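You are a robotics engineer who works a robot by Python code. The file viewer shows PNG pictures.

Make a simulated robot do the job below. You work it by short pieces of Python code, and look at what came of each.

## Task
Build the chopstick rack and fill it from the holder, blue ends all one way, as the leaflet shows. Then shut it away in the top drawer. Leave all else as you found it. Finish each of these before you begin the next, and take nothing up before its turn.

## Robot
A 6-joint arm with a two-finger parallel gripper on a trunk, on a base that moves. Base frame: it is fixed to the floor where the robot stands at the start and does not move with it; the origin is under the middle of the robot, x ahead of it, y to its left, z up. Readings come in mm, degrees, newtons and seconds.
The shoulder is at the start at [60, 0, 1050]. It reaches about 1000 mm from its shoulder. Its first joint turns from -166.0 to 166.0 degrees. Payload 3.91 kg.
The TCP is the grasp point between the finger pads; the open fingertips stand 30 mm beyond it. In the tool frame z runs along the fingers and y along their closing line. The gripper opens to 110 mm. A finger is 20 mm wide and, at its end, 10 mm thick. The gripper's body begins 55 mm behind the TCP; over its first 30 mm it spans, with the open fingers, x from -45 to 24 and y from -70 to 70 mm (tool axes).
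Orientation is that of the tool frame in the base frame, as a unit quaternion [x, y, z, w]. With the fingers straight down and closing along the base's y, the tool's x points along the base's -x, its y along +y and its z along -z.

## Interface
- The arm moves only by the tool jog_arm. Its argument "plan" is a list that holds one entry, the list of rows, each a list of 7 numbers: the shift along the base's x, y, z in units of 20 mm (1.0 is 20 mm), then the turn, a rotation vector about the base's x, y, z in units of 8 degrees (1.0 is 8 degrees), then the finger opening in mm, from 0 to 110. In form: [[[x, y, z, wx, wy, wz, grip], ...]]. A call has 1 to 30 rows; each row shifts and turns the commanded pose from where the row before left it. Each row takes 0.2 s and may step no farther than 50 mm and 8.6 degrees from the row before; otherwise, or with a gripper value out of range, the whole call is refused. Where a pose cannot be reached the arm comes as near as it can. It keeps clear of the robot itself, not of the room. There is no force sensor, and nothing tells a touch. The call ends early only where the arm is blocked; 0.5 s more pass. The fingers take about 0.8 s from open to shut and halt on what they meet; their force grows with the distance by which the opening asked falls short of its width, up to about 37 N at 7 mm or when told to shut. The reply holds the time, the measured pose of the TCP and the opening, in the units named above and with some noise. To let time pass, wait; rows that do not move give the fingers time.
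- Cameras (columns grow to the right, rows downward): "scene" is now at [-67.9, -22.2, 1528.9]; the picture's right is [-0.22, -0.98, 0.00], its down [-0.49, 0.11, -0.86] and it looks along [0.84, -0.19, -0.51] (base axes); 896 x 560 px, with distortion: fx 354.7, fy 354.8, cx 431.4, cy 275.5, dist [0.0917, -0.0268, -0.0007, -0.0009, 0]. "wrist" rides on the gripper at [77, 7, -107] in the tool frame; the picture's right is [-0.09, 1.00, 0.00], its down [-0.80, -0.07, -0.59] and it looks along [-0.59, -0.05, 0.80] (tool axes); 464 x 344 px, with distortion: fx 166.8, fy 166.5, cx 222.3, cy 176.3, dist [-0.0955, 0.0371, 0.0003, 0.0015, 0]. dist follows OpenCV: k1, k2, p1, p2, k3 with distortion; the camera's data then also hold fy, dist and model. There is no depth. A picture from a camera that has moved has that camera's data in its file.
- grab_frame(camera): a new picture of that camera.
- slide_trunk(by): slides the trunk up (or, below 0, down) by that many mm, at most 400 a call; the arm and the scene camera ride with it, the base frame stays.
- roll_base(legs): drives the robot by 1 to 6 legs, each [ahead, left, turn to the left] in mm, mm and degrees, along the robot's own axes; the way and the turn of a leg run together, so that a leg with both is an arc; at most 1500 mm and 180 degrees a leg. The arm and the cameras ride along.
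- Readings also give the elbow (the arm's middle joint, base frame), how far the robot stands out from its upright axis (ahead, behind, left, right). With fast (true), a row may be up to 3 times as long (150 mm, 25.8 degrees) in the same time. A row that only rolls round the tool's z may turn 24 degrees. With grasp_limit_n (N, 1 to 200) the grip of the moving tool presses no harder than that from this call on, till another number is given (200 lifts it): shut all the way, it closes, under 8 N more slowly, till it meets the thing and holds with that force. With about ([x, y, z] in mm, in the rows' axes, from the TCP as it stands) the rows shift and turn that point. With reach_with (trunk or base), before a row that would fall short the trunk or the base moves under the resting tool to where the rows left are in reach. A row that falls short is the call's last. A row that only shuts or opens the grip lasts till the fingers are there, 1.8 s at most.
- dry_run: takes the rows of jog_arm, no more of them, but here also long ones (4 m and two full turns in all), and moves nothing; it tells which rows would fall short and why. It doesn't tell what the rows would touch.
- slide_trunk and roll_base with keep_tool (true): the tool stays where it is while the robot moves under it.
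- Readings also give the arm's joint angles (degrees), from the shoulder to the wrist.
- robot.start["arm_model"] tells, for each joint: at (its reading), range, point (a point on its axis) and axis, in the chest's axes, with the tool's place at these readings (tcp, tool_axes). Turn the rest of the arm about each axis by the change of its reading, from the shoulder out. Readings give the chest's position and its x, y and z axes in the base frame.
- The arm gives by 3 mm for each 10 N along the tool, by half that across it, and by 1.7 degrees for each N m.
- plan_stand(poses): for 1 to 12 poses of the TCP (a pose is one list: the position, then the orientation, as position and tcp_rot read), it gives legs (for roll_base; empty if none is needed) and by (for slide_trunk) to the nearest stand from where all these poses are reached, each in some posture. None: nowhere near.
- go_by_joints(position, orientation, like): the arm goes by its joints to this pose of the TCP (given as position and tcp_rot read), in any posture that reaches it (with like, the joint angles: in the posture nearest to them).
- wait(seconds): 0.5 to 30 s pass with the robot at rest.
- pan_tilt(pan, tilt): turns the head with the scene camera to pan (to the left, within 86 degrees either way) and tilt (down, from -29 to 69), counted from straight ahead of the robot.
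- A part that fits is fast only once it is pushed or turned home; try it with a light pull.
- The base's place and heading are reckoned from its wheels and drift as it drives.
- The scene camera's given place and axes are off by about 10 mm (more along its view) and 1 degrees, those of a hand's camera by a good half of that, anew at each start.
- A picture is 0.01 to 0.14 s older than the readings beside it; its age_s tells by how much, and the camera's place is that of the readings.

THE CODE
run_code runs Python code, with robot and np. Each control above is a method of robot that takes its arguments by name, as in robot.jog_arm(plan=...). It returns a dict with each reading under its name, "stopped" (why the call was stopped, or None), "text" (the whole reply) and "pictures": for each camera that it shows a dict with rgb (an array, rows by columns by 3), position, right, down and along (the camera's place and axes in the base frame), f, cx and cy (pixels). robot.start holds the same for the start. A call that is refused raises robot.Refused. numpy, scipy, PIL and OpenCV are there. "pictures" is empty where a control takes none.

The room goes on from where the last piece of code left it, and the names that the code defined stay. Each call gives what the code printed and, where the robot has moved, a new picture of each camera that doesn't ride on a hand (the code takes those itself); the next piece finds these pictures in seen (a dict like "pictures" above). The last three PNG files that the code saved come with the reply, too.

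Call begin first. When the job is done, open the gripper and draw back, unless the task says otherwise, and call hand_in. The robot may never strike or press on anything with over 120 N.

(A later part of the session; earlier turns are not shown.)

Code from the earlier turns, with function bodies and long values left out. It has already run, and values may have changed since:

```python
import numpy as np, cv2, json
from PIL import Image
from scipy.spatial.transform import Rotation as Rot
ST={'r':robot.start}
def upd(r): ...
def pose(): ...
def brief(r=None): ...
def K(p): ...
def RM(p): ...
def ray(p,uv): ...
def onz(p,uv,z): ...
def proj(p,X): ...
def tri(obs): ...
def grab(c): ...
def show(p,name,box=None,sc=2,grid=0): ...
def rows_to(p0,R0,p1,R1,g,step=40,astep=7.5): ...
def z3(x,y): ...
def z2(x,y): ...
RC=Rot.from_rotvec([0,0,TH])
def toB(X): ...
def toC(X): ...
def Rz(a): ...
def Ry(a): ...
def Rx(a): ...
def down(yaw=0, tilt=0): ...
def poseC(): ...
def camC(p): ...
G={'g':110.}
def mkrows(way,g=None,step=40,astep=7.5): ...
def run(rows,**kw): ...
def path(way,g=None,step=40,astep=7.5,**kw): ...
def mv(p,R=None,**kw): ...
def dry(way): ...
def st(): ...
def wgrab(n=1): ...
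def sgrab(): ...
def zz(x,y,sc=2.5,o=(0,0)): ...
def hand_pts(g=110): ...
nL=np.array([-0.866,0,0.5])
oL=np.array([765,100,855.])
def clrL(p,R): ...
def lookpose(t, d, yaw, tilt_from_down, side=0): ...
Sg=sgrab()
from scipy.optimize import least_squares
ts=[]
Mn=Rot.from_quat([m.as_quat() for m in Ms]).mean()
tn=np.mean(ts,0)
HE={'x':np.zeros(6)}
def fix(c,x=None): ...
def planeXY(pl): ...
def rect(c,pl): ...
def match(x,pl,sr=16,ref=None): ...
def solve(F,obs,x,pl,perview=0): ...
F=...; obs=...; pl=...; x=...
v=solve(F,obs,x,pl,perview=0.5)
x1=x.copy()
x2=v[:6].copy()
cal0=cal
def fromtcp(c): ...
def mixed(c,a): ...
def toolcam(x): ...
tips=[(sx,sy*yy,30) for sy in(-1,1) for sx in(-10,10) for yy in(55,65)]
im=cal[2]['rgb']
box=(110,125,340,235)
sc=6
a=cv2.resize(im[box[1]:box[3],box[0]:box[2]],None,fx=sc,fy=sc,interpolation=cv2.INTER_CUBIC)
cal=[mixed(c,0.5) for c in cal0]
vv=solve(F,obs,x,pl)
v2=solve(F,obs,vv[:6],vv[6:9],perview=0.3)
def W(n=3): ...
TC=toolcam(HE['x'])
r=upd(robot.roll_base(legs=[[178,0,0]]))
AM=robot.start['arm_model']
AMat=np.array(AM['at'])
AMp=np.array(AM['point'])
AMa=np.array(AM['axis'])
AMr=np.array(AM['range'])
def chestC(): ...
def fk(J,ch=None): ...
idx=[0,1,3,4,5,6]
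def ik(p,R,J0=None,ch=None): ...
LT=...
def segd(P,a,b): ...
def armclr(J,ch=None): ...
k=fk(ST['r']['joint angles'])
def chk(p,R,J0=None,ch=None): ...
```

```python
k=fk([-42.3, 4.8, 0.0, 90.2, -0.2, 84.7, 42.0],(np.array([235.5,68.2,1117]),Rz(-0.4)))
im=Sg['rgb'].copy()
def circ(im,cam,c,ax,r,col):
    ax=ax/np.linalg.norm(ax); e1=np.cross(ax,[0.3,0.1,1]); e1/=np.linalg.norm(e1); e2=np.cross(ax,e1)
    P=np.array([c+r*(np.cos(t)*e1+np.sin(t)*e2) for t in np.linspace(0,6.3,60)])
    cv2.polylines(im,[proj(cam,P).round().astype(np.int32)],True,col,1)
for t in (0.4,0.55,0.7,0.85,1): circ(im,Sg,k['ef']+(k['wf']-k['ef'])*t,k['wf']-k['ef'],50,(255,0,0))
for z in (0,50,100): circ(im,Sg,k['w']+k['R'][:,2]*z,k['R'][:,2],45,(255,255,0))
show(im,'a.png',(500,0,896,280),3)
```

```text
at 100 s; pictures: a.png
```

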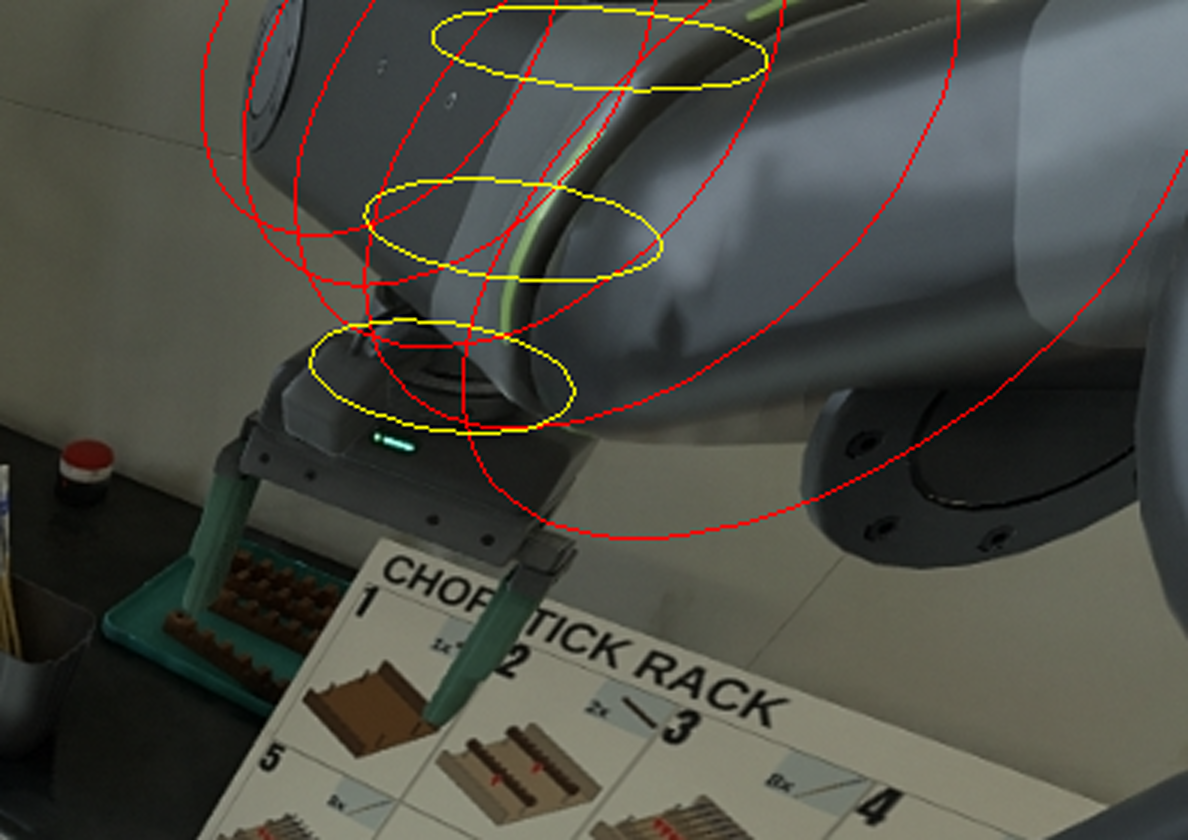

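```python
def hand_pts(g=None):
    g=G['g'] if g is None else g
    P=[]
    for sy in(-1,1):
        for x in(-10,10):
            P+=[(x,sy*(g/2+10),30),(x,sy*g/2,30),(x,sy*(g/2+18),-20)]
        for x in(-45,24): P+=[(x,sy*70,-55),(x,sy*72,-85),(x,sy*72,-120)]
    for dx in(-22,22):
        for dy in(-22,22):
            for dz in(-25,20): P.append((80+dx,10+dy,-107+dz))
    for a in range(0,360,45):
        for z in(-150,-205,-250): P.append((48*np.cos(np.radians(a)),48*np.sin(np.radians(a)),z))
    return np.array(P,float)
def handclr(p,R):
    P=R.apply(hand_pts())+p
    dl=np.max([P[:,1]-315,-115-P[:,1],P[:,2]-1113,(P-oL)@nL,P[:,0]-(918+(1113-P[:,2])*0.16)],axis=0).min()
    return dl,(1302-P[:,0]).min(),(P[:,2]-853).min()
def check(way,verbose=False,p0=None,J=None,ch=None):
    p,R=p0 or poseC(); worst=[1e9]*4; emax=0
    for p1,R1 in way:
        p1=np.array(p1,float); rv=(R1*R.inv()).as_rotvec(); n=max(1,int(max(np.linalg.norm(p1-p)/50,np.degrees(np.linalg.norm(rv))/20))+1)
        for t in np.arange(1,n+1)/n:
            pp=p+(p1-p)*t; RR=Rot.from_rotvec(rv*t)*R
            J,e=ik(pp,RR,J,ch); emax=max(emax,e)
            c=(armclr(J,ch),)+handclr(pp,RR); worst=np.minimum(worst,c)
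        if verbose: print(p1.round(0),J.round(0),round(e,1),np.round(c))
        p,R=p1,R1
    return np.round(worst),round(emax,1)
def go(way,arm=60,**kw):
    w,e=check(way)
    if w[0]<arm or w[1]<12 or w[2]<12 or w[3]<1 or e>2:
        check(way,True); raise Exception(f'unsafe {w} {e}')
    return path(way,**kw)
def g1(p,R=None,**kw): return go([(np.array(p,float),R if R is not None else poseC()[1])],**kw)
RV=[]
go([((1100,-65,1200),down(0)),((1130,-65,1000),down(0))],g=110); RV.append(W())
g1((1130,-130,985),down(45)); RV.append(W())
g1((1130,-130,975),down(90)); RV.append(W())
g1((1130,-20,975),down(90)); RV.append(W())
g1((1130,-65,1000),down(0))
g1((1130,0,975),down(-90)); RV.append(W())
g1((1130,-110,975),down(-90)); RV.append(W())
st()
im=np.vstack([np.hstack([RV[i*2+j]['rgb'][:240,40:424] for j in range(2)]) for i in range(3)]); show(im,'a.png',None,2)
```

```text
ERR [ 1.3  3.5 -1.5] 0.4
t 114.2 C [1128.3 -113.2  976.2] z [ 0.004  0.005 -1.   ] y [1.    0.    0.004] grip 110.2 J [9.3, 62.6, 0.0, 48.4, 0.3, 68.7, 80.0] elb [ 823.    5. 1363.]
at 114 s; pictures: scene, a.png
```

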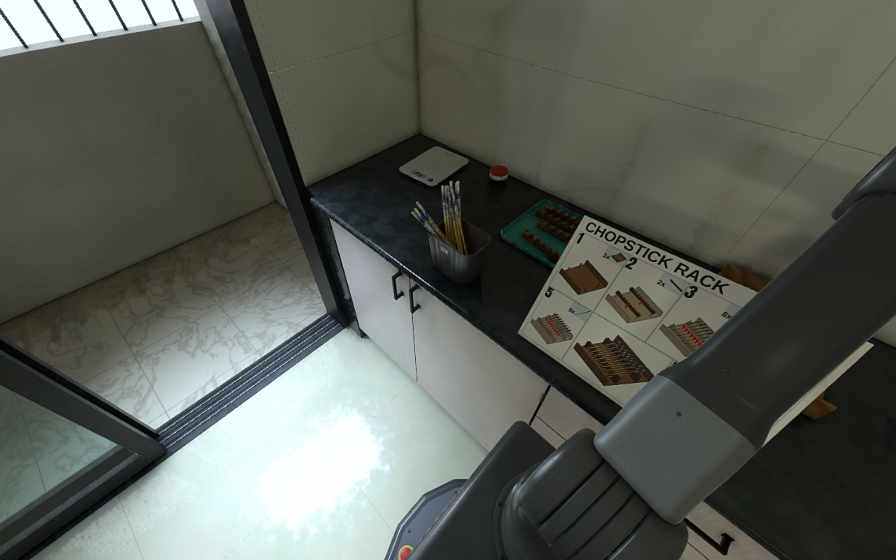

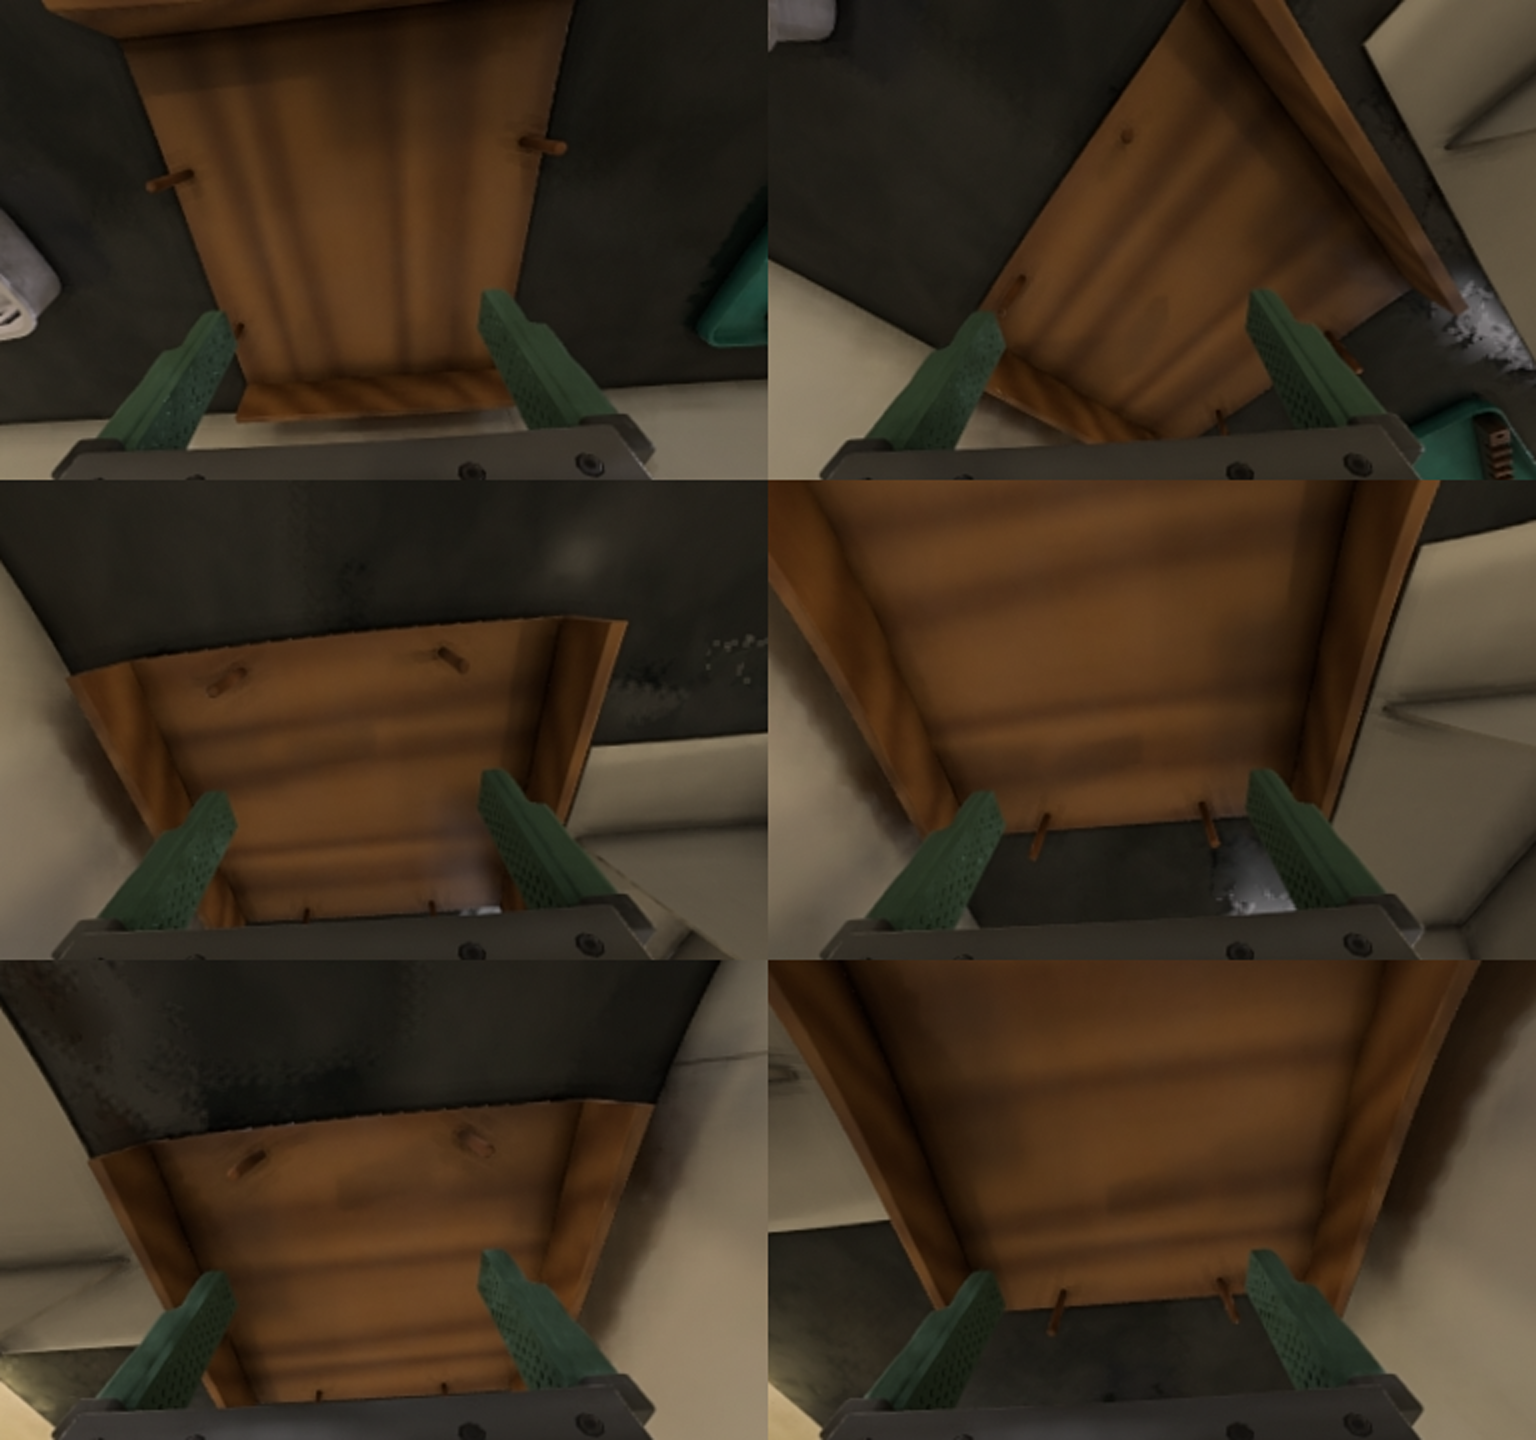

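```python
def mz(x,y):
    j=int(x//768); i=int(y//480); return RV[i*2+j],(40+(x-768*j+.5)/2-.5,(y-480*i+.5)/2-.5)
def T_(*xy):
    X,e=tri([mz(*a) for a in xy]); return X.round(1),e
print('NR top',T_((152,185),(1127,134),(463,667),(1055,1330)))
print('NR base',T_((189,176),(444,654),(1062,1293)))
print('NL top',T_((560,149),(1213,843),(234,1172),(1358,367)))
print('NL base',T_((526,142),(1203,805),(260,1157)))
print('FR top',T_((213,690),(1234,1318),(1001,305)))
print('FR base',T_((240,672),(1221,1281),(1022,280),(240,327)))
print('FL top',T_((1034,855),(488,1149)))
print('FL base',T_((1047,816),(466,1134),(1219,413)))
print('wall NR outer',T_((628,621),(42,7)))
print('wall NL outer',T_((1466,310),(89,1159)))
print('wall FR outer',T_((66,677),(236,422)))
```

```text
NR top (array([1075.7, -172.3,  903.7]), [0.4, 0.7, 1.2, 1.9])
NR base (array([1076.1, -171.1,  861.5]), [1.8, 1.5, 0.5])
NL top (array([1076.1,   45. ,  904.2]), [0.8, 1.4, 0.6, 1.9])
NL base (array([1076.7,   43.3,  862.6]), [1.3, 0.8, 0.7])
FR top (array([1194.8, -173.5,  903.3]), [0.8, 0.5, 1.0])
FR base (array([1196.1, -172. ,  859.1]), [1.1, 0.4, 0.9, 0.7])
FL top (array([1196.4,   44.4,  904.7]), [0.4, 0.4])
FL base (array([1196.7,   44.3,  859.5]), [1.1, 1.1, 1.1])
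wall NR outer (array([1007. , -185.5,  906.1]), [3.4, 3.4])
wall NL outer (array([1002.7,   58.2,  900.7]), [0.4, 0.4])
wall FR outer (array([1269.8, -186.5,  899.7]), [0.5, 0.5])
at 114 s; pictures: none, as the robot has not moved
```

```python
BV=[]
go([((1130,-100,1060),down(-90)),((1090,150,1100),down(-90)),((1080,390,1060),down(-90))])
g1((1080,430,985),down(-90)); BV.append(W())
g1((1080,330,975),down(-90)); BV.append(W())
g1((1100,390,1010),down(0)); BV.append(W())
g1((1080,340,985),down(90)); BV.append(W())
st()
im=np.vstack([np.hstack([BV[i*2+j]['rgb'][:240,40:424] for j in range(2)]) for i in range(2)]); show(im,'a.png',None,2)
```

```text
t 126.4 C [1079.9  339.7  986.9] z [-0.003  0.003 -1.   ] y [-1.    -0.002  0.003] grip 110.2 J [-30.2, 60.1, 0.0, 51.9, 0.1, 67.9, -60.5] elb [ 772.  240. 1374.]
at 126 s; pictures: scene, a.png
```

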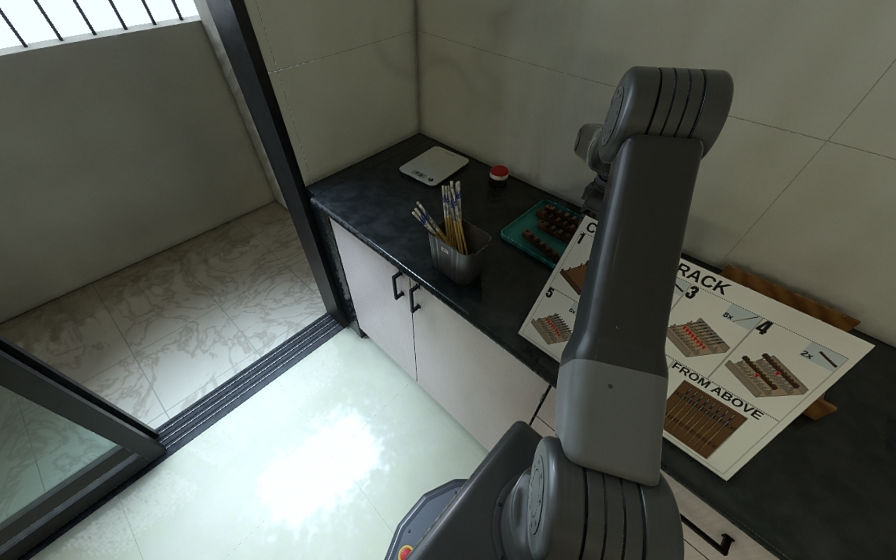

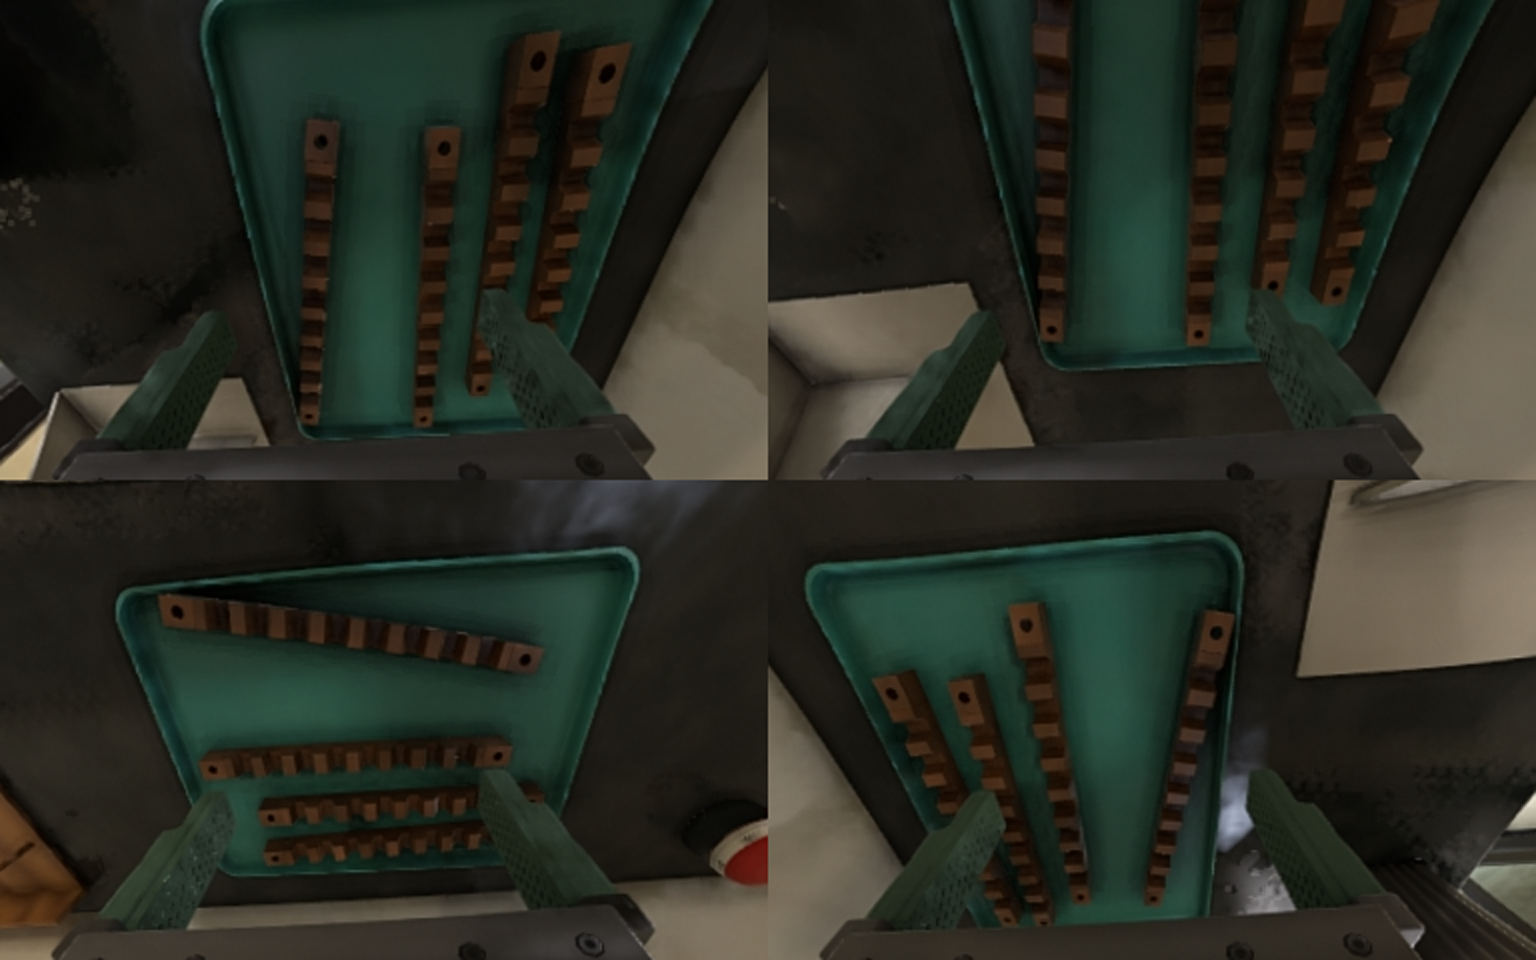

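```python
def mzs(V,x,y,cols=2):
    j=int(x//768); i=int(y//480); return V[i*cols+j],(40+(x-768*j+.5)/2-.5,(y-480*i+.5)/2-.5)
def TB(*xy):
    X,e=tri([mzs(BV,*a) for a in xy]); return X.round(1),e
for n_,xy in {'1L':[(321,142),(525,659),(1154,899)],'1R':[(309,415),(1051,329),(177,611),(1215,632)],'2L':[(444,148),(498,756),(1080,897)],'2R':[(423,418),(1199,334),(212,770),(1026,625)],
 '3L':[(538,61),(1043,919)],'3R':[(481,387),(1274,285),(271,817),(965,697)],'4L':[(607,73),(1009,916)],'4R':[(1336,291),(275,858),(892,694)]}.items(): print(n_,TB(*xy))
def ortho(c,u0,u1,v0,v1,z,sc=4,gain=1.0,grid=20):
    # picture: up=+u, left=+v
    U,V=np.meshgrid(u1-(np.arange(int((u1-u0)*sc))+.5)/sc,v1-(np.arange(int((v1-v0)*sc))+.5)/sc,indexing='ij')
    X=np.stack([U,V,np.full_like(U,z)],-1); cc=(X-c['position'])@RM(c).T
    xn=cc[...,0]/cc[...,2];yn=cc[...,1]/cc[...,2];r2=xn*xn+yn*yn;k1,k2,p1,p2,_=c['dist']
    f=1+k1*r2+k2*r2*r2
    uu=c['f']*(xn*f+2*p1*xn*yn+p2*(r2+2*xn*xn))+c['cx']; vv=c['fy']*(yn*f+p1*(r2+2*yn*yn)+2*p2*xn*yn)+c['cy']
    uu[cc[...,2]<10]=-10
    im=cv2.remap(c['rgb'],uu.astype(np.float32),vv.astype(np.float32),cv2.INTER_CUBIC)
    im=np.clip(im*gain,0,255).astype(np.uint8)
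    if grid:
        for u_ in range(int(u0//grid+1)*grid,int(u1),grid):
            y=int((u1-u_)*sc); cv2.line(im,(0,y),(8,y),(0,255,255),1); cv2.putText(im,str(u_),(10,y+4),0,0.38,(0,255,255),1)
        for v_ in range(int(v0//grid+1)*grid,int(v1),grid):
            x=int((v1-v_)*sc); cv2.line(im,(x,0),(x,8),(0,255,255),1); cv2.putText(im,str(v_),(x-12,20),0,0.38,(0,255,255),1)
    return im
Image.fromarray(np.vstack([ortho(BV[i],1000,1150,250,530,878,4.5,2.0) for i in (0,3)])).save('a.png')
Image.fromarray(ortho(BV[2],1000,1240,250,550,878,4.5,2.0)).save('b.png')
```

```text
1L (array([1067.1,  496.5,  877.2]), [0.8, 0.6, 0.3])
1R (array([1022.8,  285.9,  874.7]), [0.1, 0.2, 0.4, 0.4])
2L (array([1133.4,  488.3,  876.9]), [0.5, 0.9, 0.5])
2R (array([1126.5,  273.1,  875.8]), [0.5, 0.7, 0.4, 0.3])
3L (array([1178.7,  522.4,  872.1]), [0.3, 0.3])
3R (array([1174.8,  307.3,  874.9]), [0.3, 1.0, 0.7, 0.5])
4L (array([1212.6,  514.9,  873. ]), [1.4, 1.4])
4R (array([1218.9,  300.1,  875.8]), [0.2, 0.4, 0.2])
at 126 s; pictures: a.png, b.png
```

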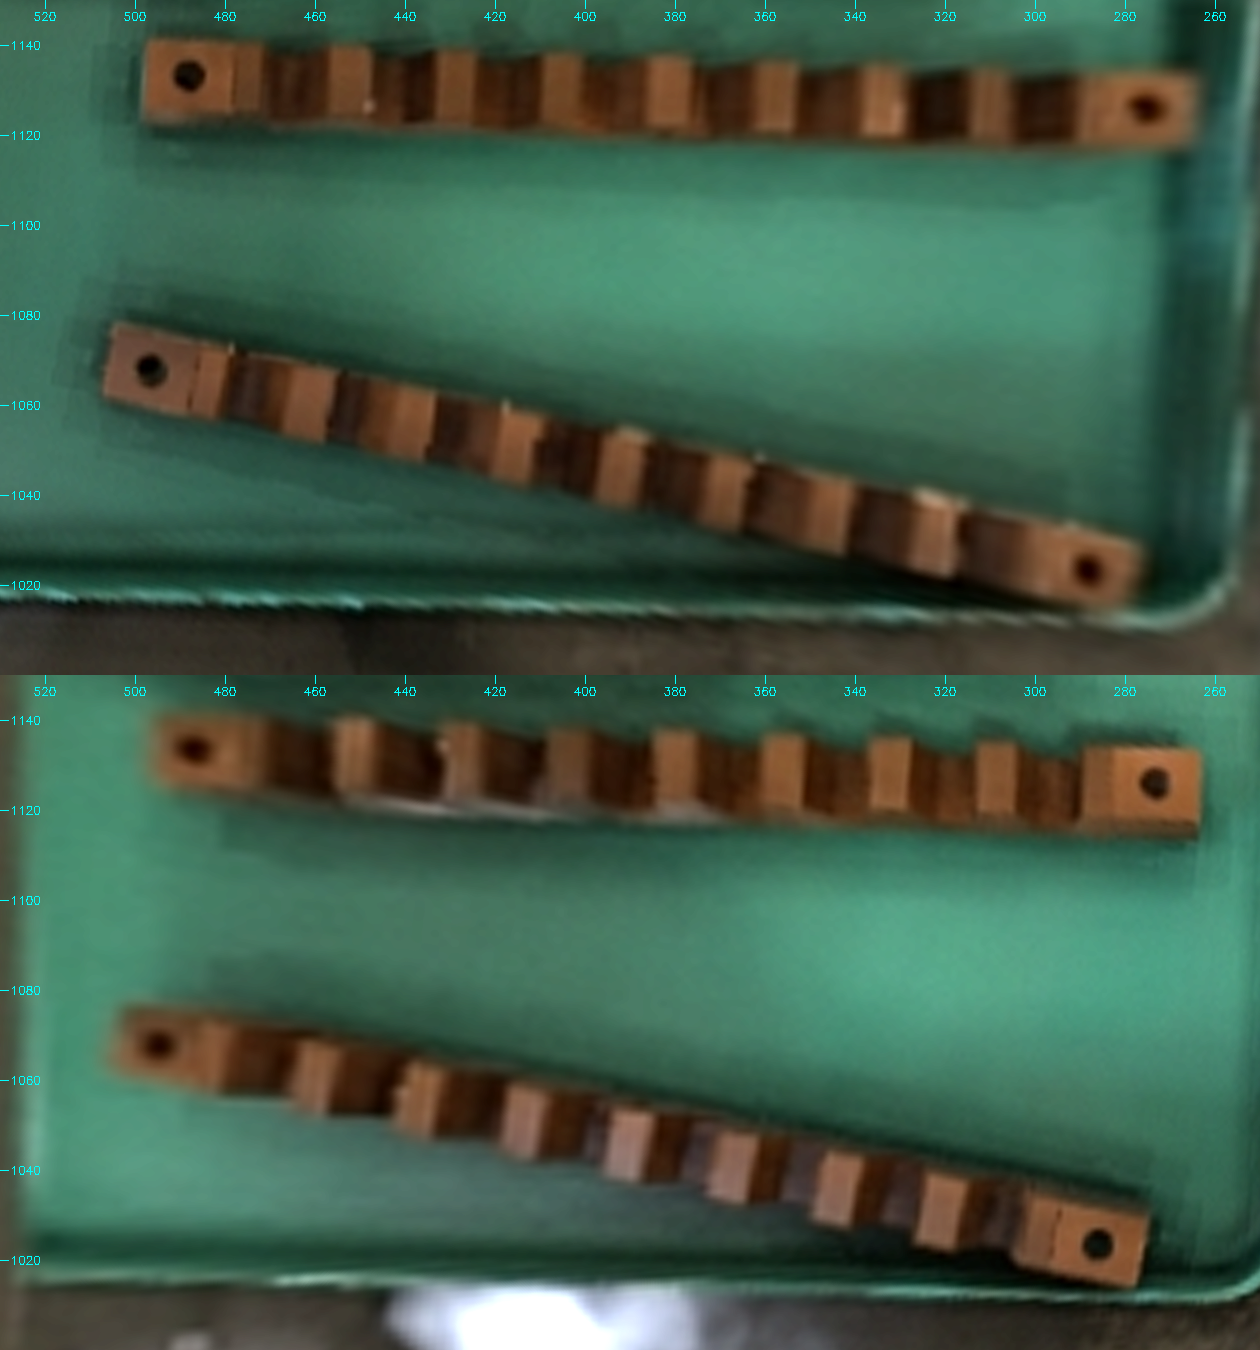

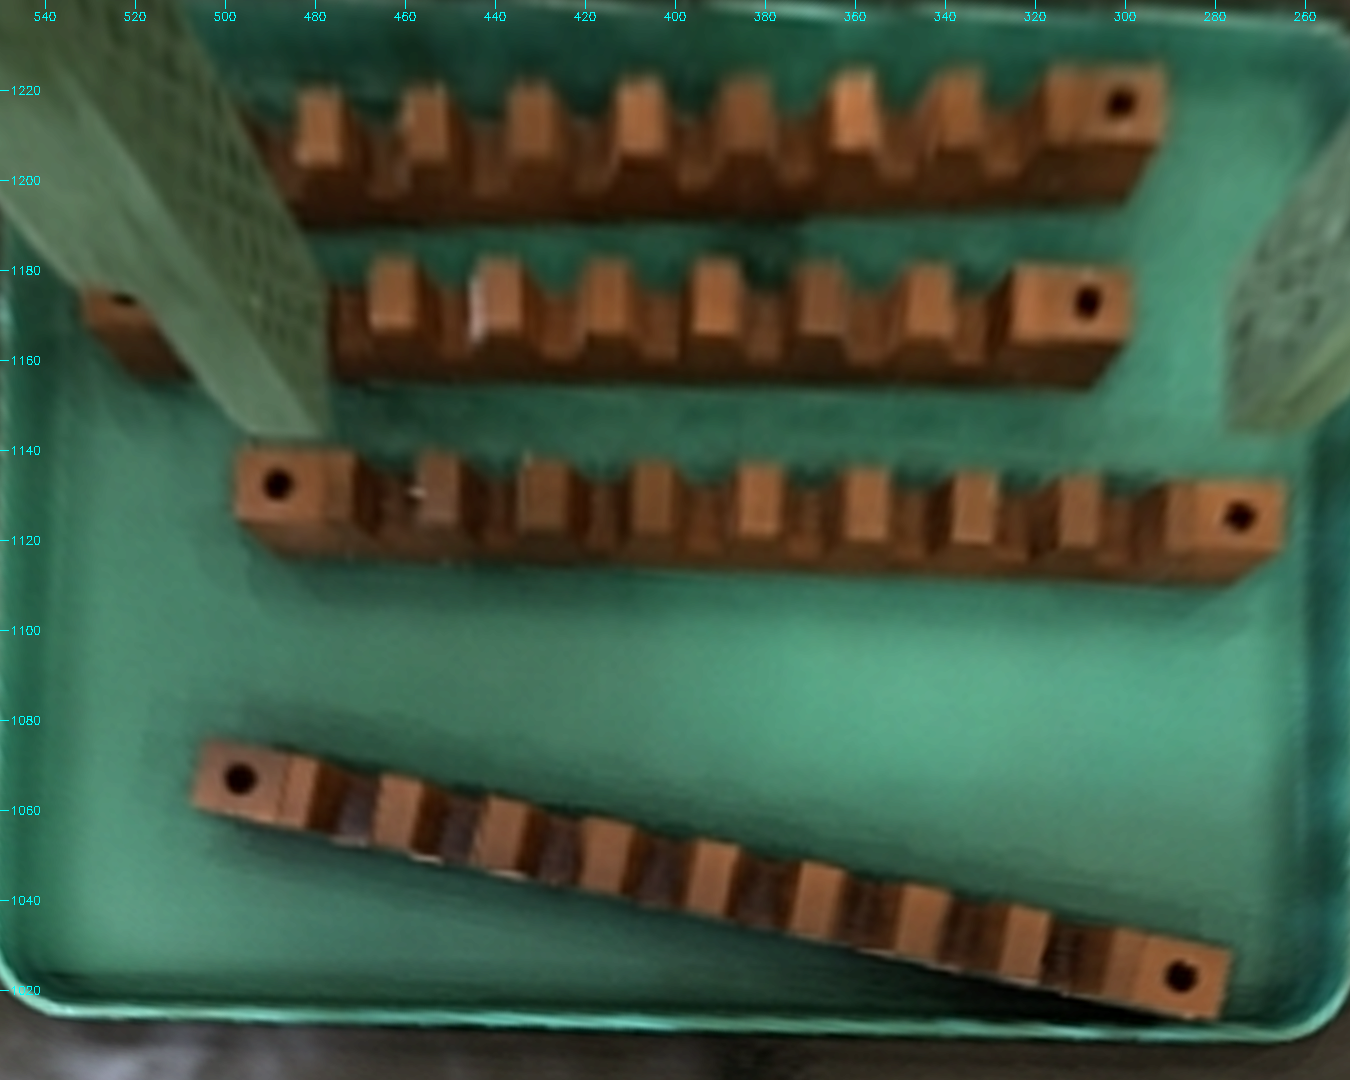

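```python
from scipy.ndimage import map_coordinates
def box_edges(lo,hi):
    E=[]
    for ax in range(3):
        o=[a for a in range(3) if a!=ax]
        for s1 in(0,1):
            for s2 in(0,1):
                a=np.array(lo,float);b=a.copy();b[ax]=hi[ax]
                for oo,s in zip(o,(s1,s2)): a[oo]=b[oo]=(lo,hi)[s][oo]
                E.append((a,b))
    return E
def hidden(P,cam,boxes,eps=0.4):
    d=cam-P; h=np.zeros(len(P),bool)
    for lo,hi in boxes:
        lo=np.array(lo)+eps;hi=np.array(hi)-eps
        with np.errstate(divide='ignore',invalid='ignore'):
            t1=(lo-P)/d;t2=(hi-P)/d
        tn_=np.minimum(t1,t2).max(1);tf=np.maximum(t1,t2).min(1)
        h|=(tf>np.maximum(tn_,0))&(tn_<1)
    return h
RK=dict(u=1136.3,v=-64.,yaw=0.,z=853.,a=134.5,b=121.5,ft=7.,wt=6.,wh=49.,pu=60.,pv=108.,pr=2.8,ph=51.)
def rk2C(m,P): return Rz(m['yaw']).apply(P)+np.array([m['u'],m['v'],m['z']])
def C2rk(m,P): return Rz(-m['yaw']).apply(np.array(P,float)-np.array([m['u'],m['v'],m['z']]))
def rack_edges(m,cam,pegs=True,inner=True):
    a,b,ft,wt,wh=m['a'],m['b'],m['ft'],m['wt'],m['wh']; E=[]
    for s in(-1,1):
        E+=[((-a+wt,s*b,ft),(a-wt,s*b,ft),20,1),((s*a,-b,wh),(s*a,b,wh),20,1),((-a,s*b,0),(a,s*b,0),16,1),((s*a,-b,0),(s*a,b,0),16,1)]
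        if inner: E+=[((s*(a-wt),-b,wh),(s*(a-wt),b,wh),16,0.4),((s*(a-wt),-b,ft),(s*(a-wt),b,ft),16,0.3)]
        for t in(-1,1):
            E+=[((s*(a-wt),t*b,ft),(s*(a-wt),t*b,wh),5,1),((s*a,t*b,0),(s*a,t*b,wh),5,1),((s*a,t*b,wh),(s*(a-wt),t*b,wh),1,1)]
            if pegs:
                c=np.array([s*m['pu'],t*m['pv'],0]); d=cam-c; n=np.array([-d[1],d[0],0]); n/=np.linalg.norm(n)
                if np.hypot(d[0],d[1])>45:
                    for q in(-1,1): E.append((c+q*n*m['pr']+[0,0,ft+3],c+q*n*m['pr']+[0,0,m['ph']-3],6,1))
    P=[];T=[];Wt=[]
    for A,B,n,w in E:
        A=np.array(A,float);B=np.array(B,float); t=(np.arange(n)+.5)/n
        P.append(A+t[:,None]*(B-A));T.append(np.tile((B-A)/np.linalg.norm(B-A),(n,1)));Wt+=[w]*n
    boxes=[((-a,-b,0),(a,b,ft)),((-a,-b,0),(-a+wt,b,wh)),((a-wt,-b,0),(a,b,wh))]
    return np.vstack(P),np.vstack(T),np.array(Wt),boxes
def gmask(g):
    m=np.full((344,464),255,np.uint8)
    cv2.fillPoly(m,[np.array([(0,344),(0,270),(35,270),(70,215),(140,220),(298,210),(372,205),(390,262),(464,262),(464,344)])],0)
    for sy in(-1,1):
        P=[(x,sy*(g/2+dy),z) for x in(-12,12) for dy,z in((-1.5,31.5),(12,31.5),(-1.5,-55),(22,-55),(18,5))]
        cv2.fillConvexPoly(m,cv2.convexHull(proj(TC,P).round().astype(np.int32)),0)
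    m[:3]=0;m[:,:3]=0;m[:,-3:]=0
    return m
def edge_search(img,uv,nrm,sr):
    s=np.arange(-sr-1,sr+1.01,0.25); tg=np.c_[-nrm[:,1],nrm[:,0]]; prof=0
    for o in(-1.5,0,1.5):
        Q=uv[:,None,:]+s[None,:,None]*nrm[:,None,:]+o*tg[:,None,:]
        prof=prof+np.stack([map_coordinates(img[...,c],[Q[...,1],Q[...,0]],order=1,mode='nearest') for c in range(3)],-1)/3
    gmag=np.linalg.norm(prof[:,8:]-prof[:,:-8],axis=2); ss=s[4:-4]
    k=gmag.argmax(1); mx=gmag.max(1)
    w=np.clip(gmag-0.6*mx[:,None],0,None)*(np.abs(ss[None]-ss[k][:,None])<1.6)
    off=(w*ss).sum(1)/(w.sum(1)+1e-9); ok=(k>0)&(k<len(ss)-1)
    return off,mx*ok
def fit_rack(views,m,free,srs=(4,2.5,1.5),masks=None,pegs=True,inner=True,verbose=True):
    m=dict(m)
    for sr in srs:
        D=[]
        for vi,c in enumerate(views):
            cam=C2rk(m,c['position']); P,T,Wt,boxes=rack_edges(m,cam,pegs,inner); X=rk2C(m,P)
            cc=(X-c['position'])@RM(c).T; ok=~hidden(P,cam,boxes)&(cc[:,2]>20)&(np.hypot(cc[:,0],cc[:,1])<1.9*cc[:,2])
            uv=proj(c,X); t=proj(c,rk2C(m,P+T))-uv; t/=np.linalg.norm(t,axis=1)[:,None]+1e-9; nr=np.c_[-t[:,1],t[:,0]]
            mk=masks[vi] if masks else gmask(c.get('g',110))
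            ii=np.clip(uv.round().astype(int),0,[463,343]); ok&=mk[ii[:,1],ii[:,0]]>0
            off,mx=edge_search(c['rgb'].astype(float),uv,nr,sr); ok&=mx>7
            D.append((c,cam,ok,(uv+nr*off[:,None])[ok],nr[ok],(Wt*np.clip(mx/30,0,1))[ok],len(P)))
        def res(v):
            mm=dict(m); mm.update(zip(free,v)); r=[]
            for c,cam,ok,q,nr,w,n in D:
                P=rack_edges(mm,cam,pegs,inner)[0]
                if len(P)!=n: P=rack_edges(m,cam,pegs,inner)[0]
                r.append(((proj(c,rk2C(mm,P[ok]))-q)*nr).sum(1)*w)
            return np.concatenate(r)
        s=least_squares(res,[m[k] for k in free],loss='cauchy',f_scale=0.4); m.update(zip(free,s.x))
    if verbose: print('n',len(s.fun),'med',np.median(np.abs(s.fun)).round(2),{k:round(float(m[k]),2) for k in free})
    return m
def draw_rack(c,m,sc=2,box=(40,0,424,240),gain=1.5):
    a=cv2.resize(np.clip(c['rgb'][box[1]:box[3],box[0]:box[2]]*float(gain),0,255).astype(np.uint8),None,fx=sc,fy=sc,interpolation=cv2.INTER_CUBIC)
    cam=C2rk(m,c['position']); P,T,Wt,boxes=rack_edges(m,cam); 
    P=np.vstack([P]+[[(s*m['pu'],t*m['pv'],m['ph'])] for s in(-1,1) for t in(-1,1)]); X=rk2C(m,P[~hidden(P,cam,boxes)])
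    X=X[(X-c['position'])@c['along']>20]
    for u_ in proj(c,X):
        if abs(u_).max()<1e4: cv2.circle(a,(int((u_[0]-box[0]+.5)*sc),int((u_[1]-box[1]+.5)*sc)),1,(0,255,255),-1)
    return a
RK=fit_rack(RV,RK,['u','v','yaw','z','a','b','wh'])
RK=fit_rack(RV,RK,['u','v','yaw','z','a','b','wh','ft','wt','pu','pv','pr'],srs=(2,1.5))
for c in RV: fit_rack([c],RK,['u','v','yaw','z'],srs=(2,1.5))
Image.fromarray(np.vstack([np.hstack([draw_rack(RV[i*2+j],RK) for j in range(2)]) for i in range(3)])).save('a.png')
```

```text
n 601 med 0.21 {'u': 1136.04, 'v': -64.13, 'yaw': -0.15, 'z': 849.9, 'a': 134.97, 'b': 122.16, 'wh': 50.73}
n 622 med 0.16 {'u': 1135.98, 'v': -64.16, 'yaw': -0.13, 'z': 852.04, 'a': 135.77, 'b': 122.17, 'wh': 47.77, 'ft': 4.9, 'wt': 7.46, 'pu': 59.86, 'pv': 108.04, 'pr': 3.01}
n 99 med 0.12 {'u': 1136.44, 'v': -63.59, 'yaw': -0.03, 'z': 851.6}
n 122 med 0.07 {'u': 1135.99, 'v': -63.79, 'yaw': -0.05, 'z': 852.12}
n 109 med 0.13 {'u': 1134.99, 'v': -64.54, 'yaw': -0.06, 'z': 852.2}
n 94 med 0.06 {'u': 1136.57, 'v': -63.83, 'yaw': -0.19, 'z': 851.98}
n 118 med 0.17 {'u': 1135.97, 'v': -64.28, 'yaw': -0.08, 'z': 851.98}
n 91 med 0.07 {'u': 1135.82, 'v': -64.48, 'yaw': -0.25, 'z': 851.74}
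at 126 s; pictures: a.png
```

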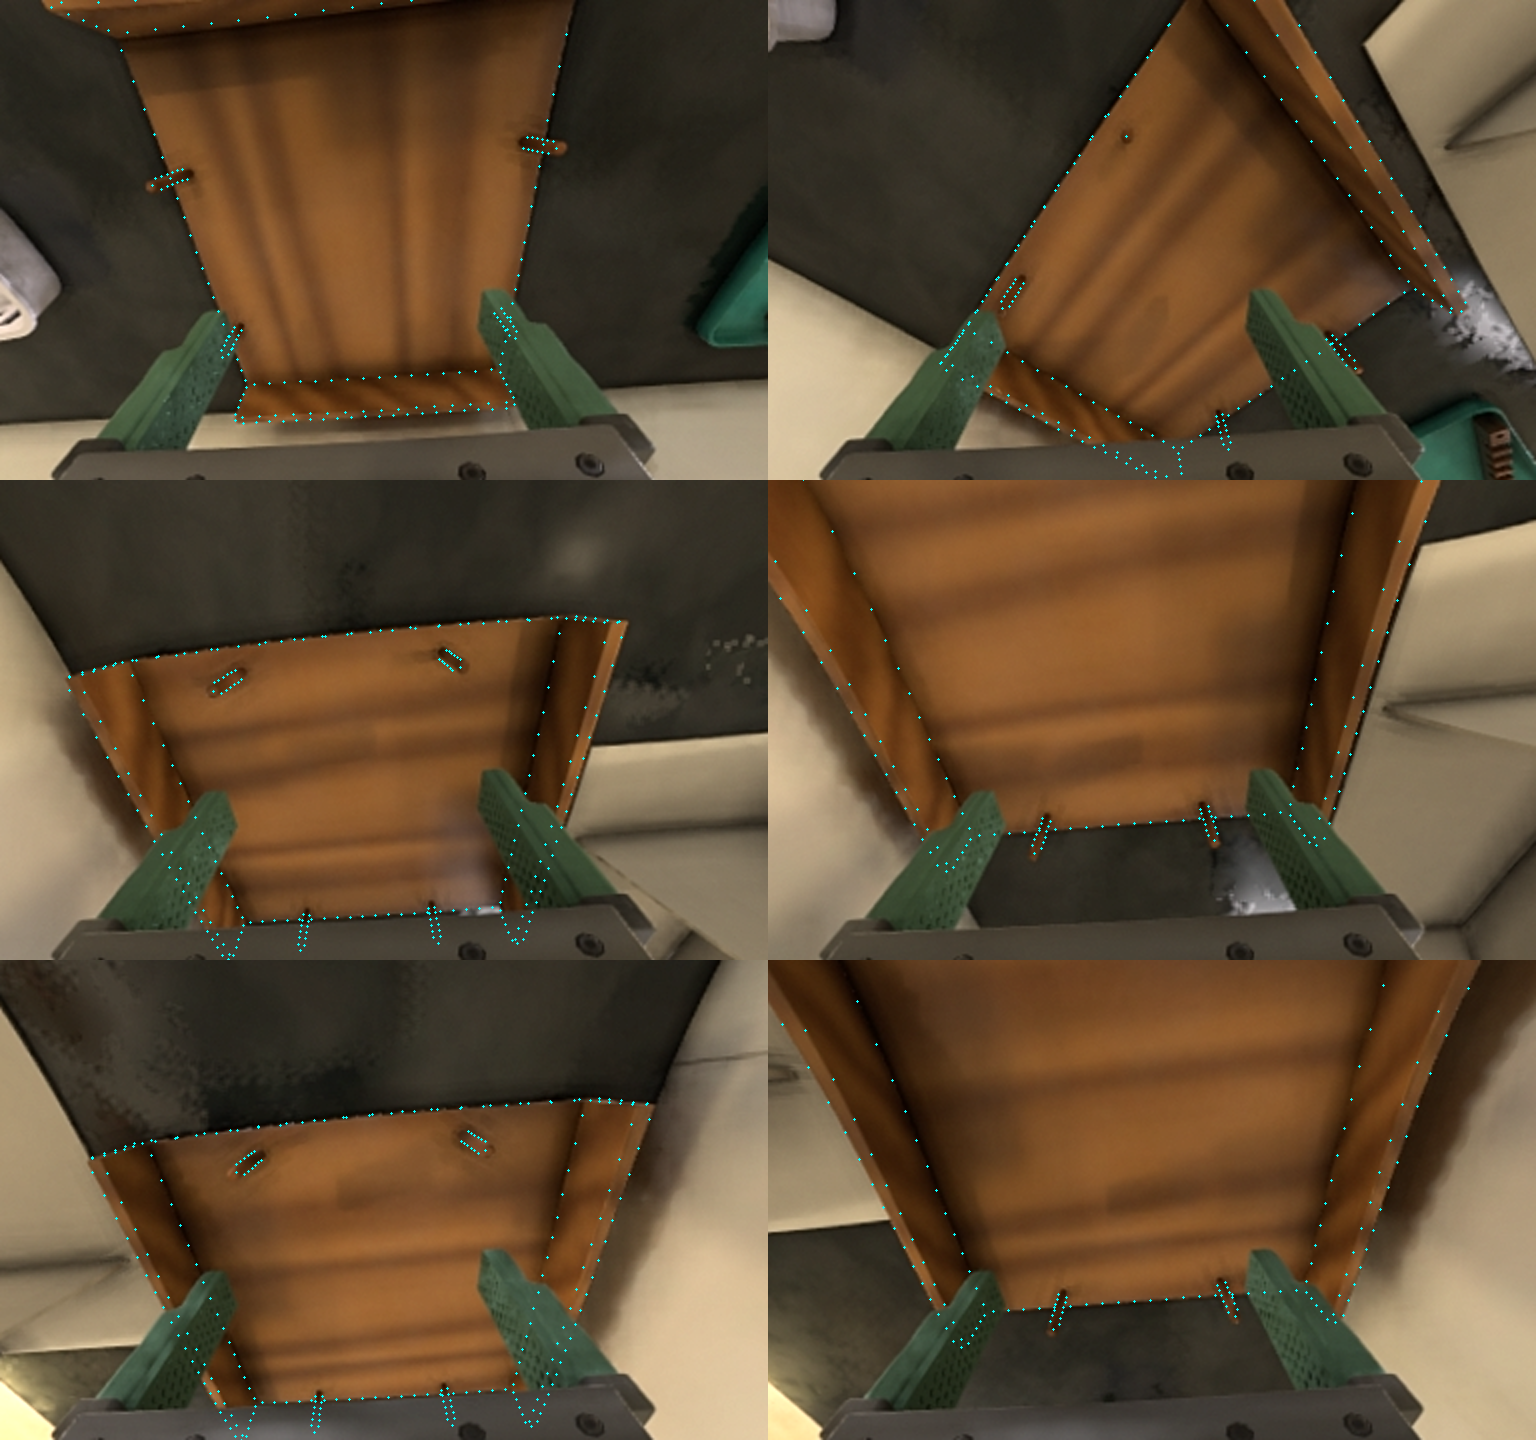

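```python
def W(n=3):
    c=wgrab(n); q=fix(mixed(c,0.5)); q['g']=ST['r']['grip_width']; return q
def nudge(dp=(0,0,0),dr=(0,0,0),n=1,g=None,**kw):
    if g is not None: G['g']=float(g)
    dp=toB(dp)/n/20; dr=toB(dr)/n/8
    return run([[*map(float,dp),*map(float,dr),G['g']]]*n,**kw)
def fine(p,R,tol=0.6,it=2):
    for i in range(it):
        c=W(1); pp,RR=c['tcp']; e=np.array(p)-pp; er=np.degrees((R*RR.inv()).as_rotvec())
        if np.linalg.norm(e)<tol and np.linalg.norm(er)<0.15: break
        nudge(e,er,n=max(1,int(np.linalg.norm(e)/15)+1))
    c=W(1); pp,RR=c['tcp']; print('fine err',(pp-p).round(2),np.degrees((RR*R.inv()).as_rotvec()).round(2))
def grip(g,**kw):
    G['g']=float(g); r=run([[0,0,0,0,0,0,float(g)]],**kw); r=upd(robot.wait(seconds=0.5)); return r['grip_width']
def mark(c,X,box=(40,0,424,240),sc=3,gain=1.5,col=(0,255,255)):
    a=cv2.resize(np.clip(c['rgb'][box[1]:box[3],box[0]:box[2]]*float(gain),0,255).astype(np.uint8),None,fx=sc,fy=sc,interpolation=cv2.INTER_CUBIC)
    if len(X):
      for u_ in proj(c,X):
        if abs(u_).max()<1e4: cv2.circle(a,(int((u_[0]-box[0]+.5)*sc),int((u_[1]-box[1]+.5)*sc)),2,col,-1)
    return a
def save(a,n='a.png'): Image.fromarray(a).save(n)
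def barpose(hc,hf,off=84):
    hc=np.array(hc,float);hf=np.array(hf,float); d=(hf-hc)/np.linalg.norm(hf-hc); mid=(hc+hf)/2
    return mid-d*(108-off),np.degrees(np.arctan2(d[1],d[0]))
b1=((1067.1,496.5),(1022.8,285.9)); gp,gy_=barpose(*b1); print(gp,gy_)
go([((1070,400,1010),down(0)),((*gp,985),down(gy_)),((*gp,925),down(gy_))],g=30); fine((*gp,925),down(gy_)); st()
c=W(); save(mark(c,[(*b1[0],876),(*b1[1],876),(*gp,876)]))
save(ortho(c,1000,1110,330,530,876,5,2),'b.png')
```

```text
[1049.89031723  414.68602277] -101.87905983800924
fine err [-1.07 -0.9  -1.37] [ 0.03 -0.11 -0.11]
t 133.6 C [1049.1  413.   923.8] z [ 0.001  0.001 -1.   ] y [ 0.978 -0.207  0.001] grip 29.6 J [-37.0, 65.8, 0.0, 51.3, 0.0, 62.6, 138.4] elb [ 768.  288. 1337.]
at 134 s; pictures: scene, a.png, b.png
```

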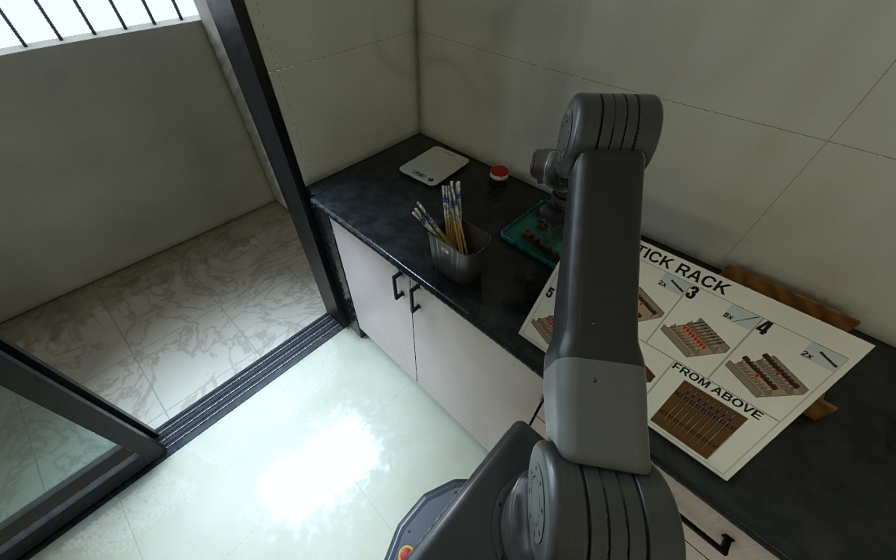

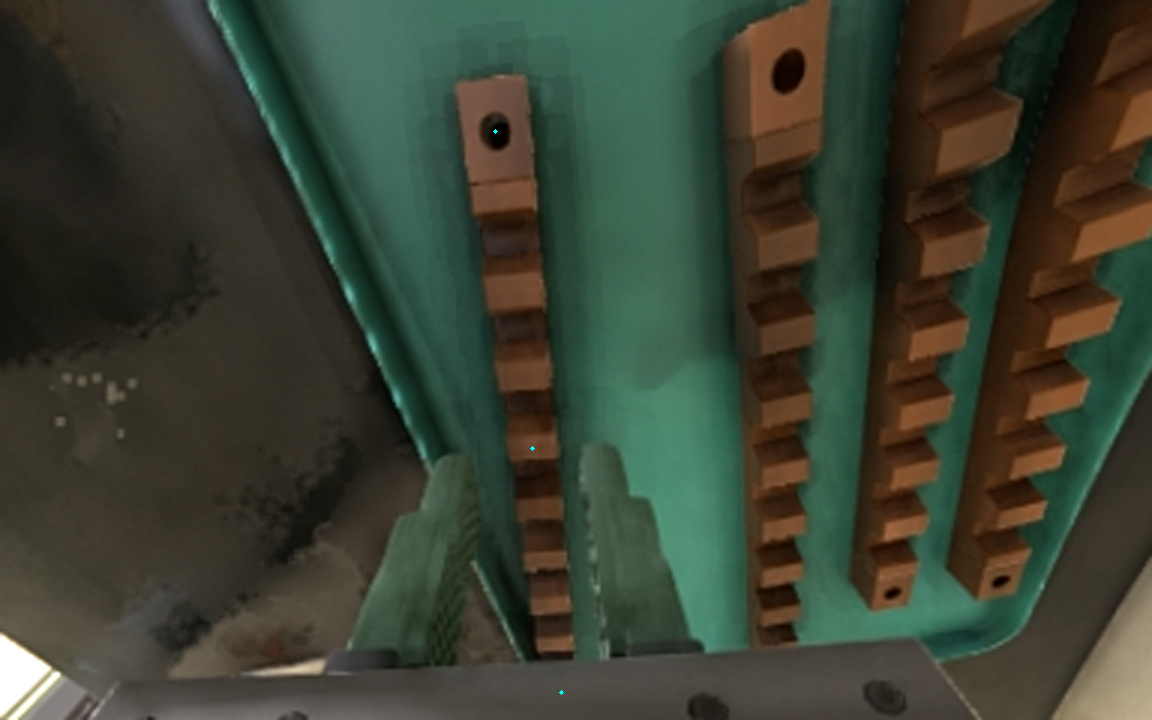

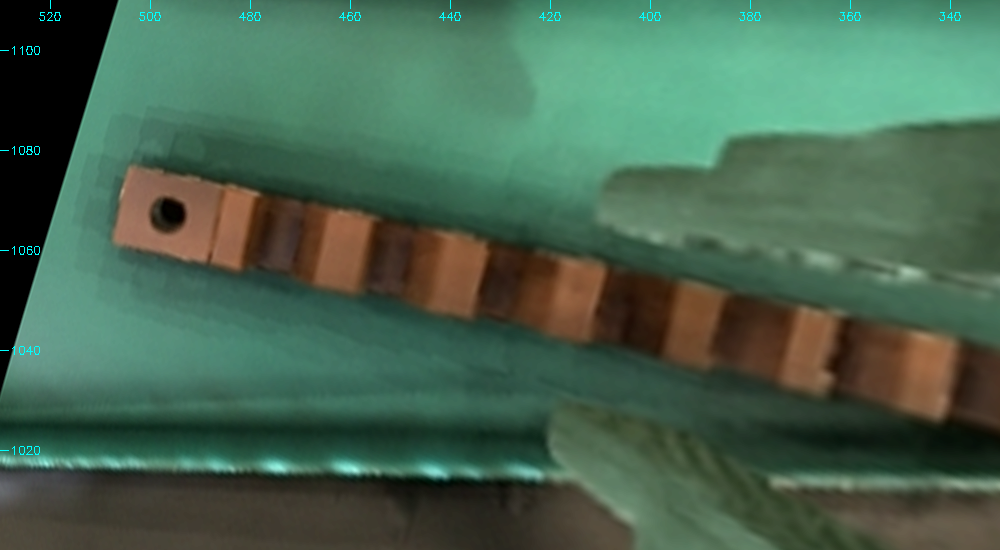

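```python
Rg=down(gy_)
g1((*gp,890.5),Rg,step=15); fine((*gp,890.5),Rg,it=1); c0=W()
print('grip',grip(0)); c1=W()
g1((*gp,960),Rg,step=15); c2=W(); st()
save(np.hstack([mark(c,[],box=(150,0,300,240),sc=3) for c in (c0,c1,c2)]))
```

```text
fine err [ 0.02 -0.61 -1.17] [-0.11  0.04  0.4 ]
grip 15.2
t 137.8 C [1051.5  414.7  960.4] z [-0.003 -0.003 -1.   ] y [ 0.978 -0.207 -0.002] grip 15.2 J [-36.9, 63.3, 0.0, 50.0, -0.1, 66.8, 138.3] elb [ 758.  283. 1351.]
at 138 s; pictures: scene, a.png
```

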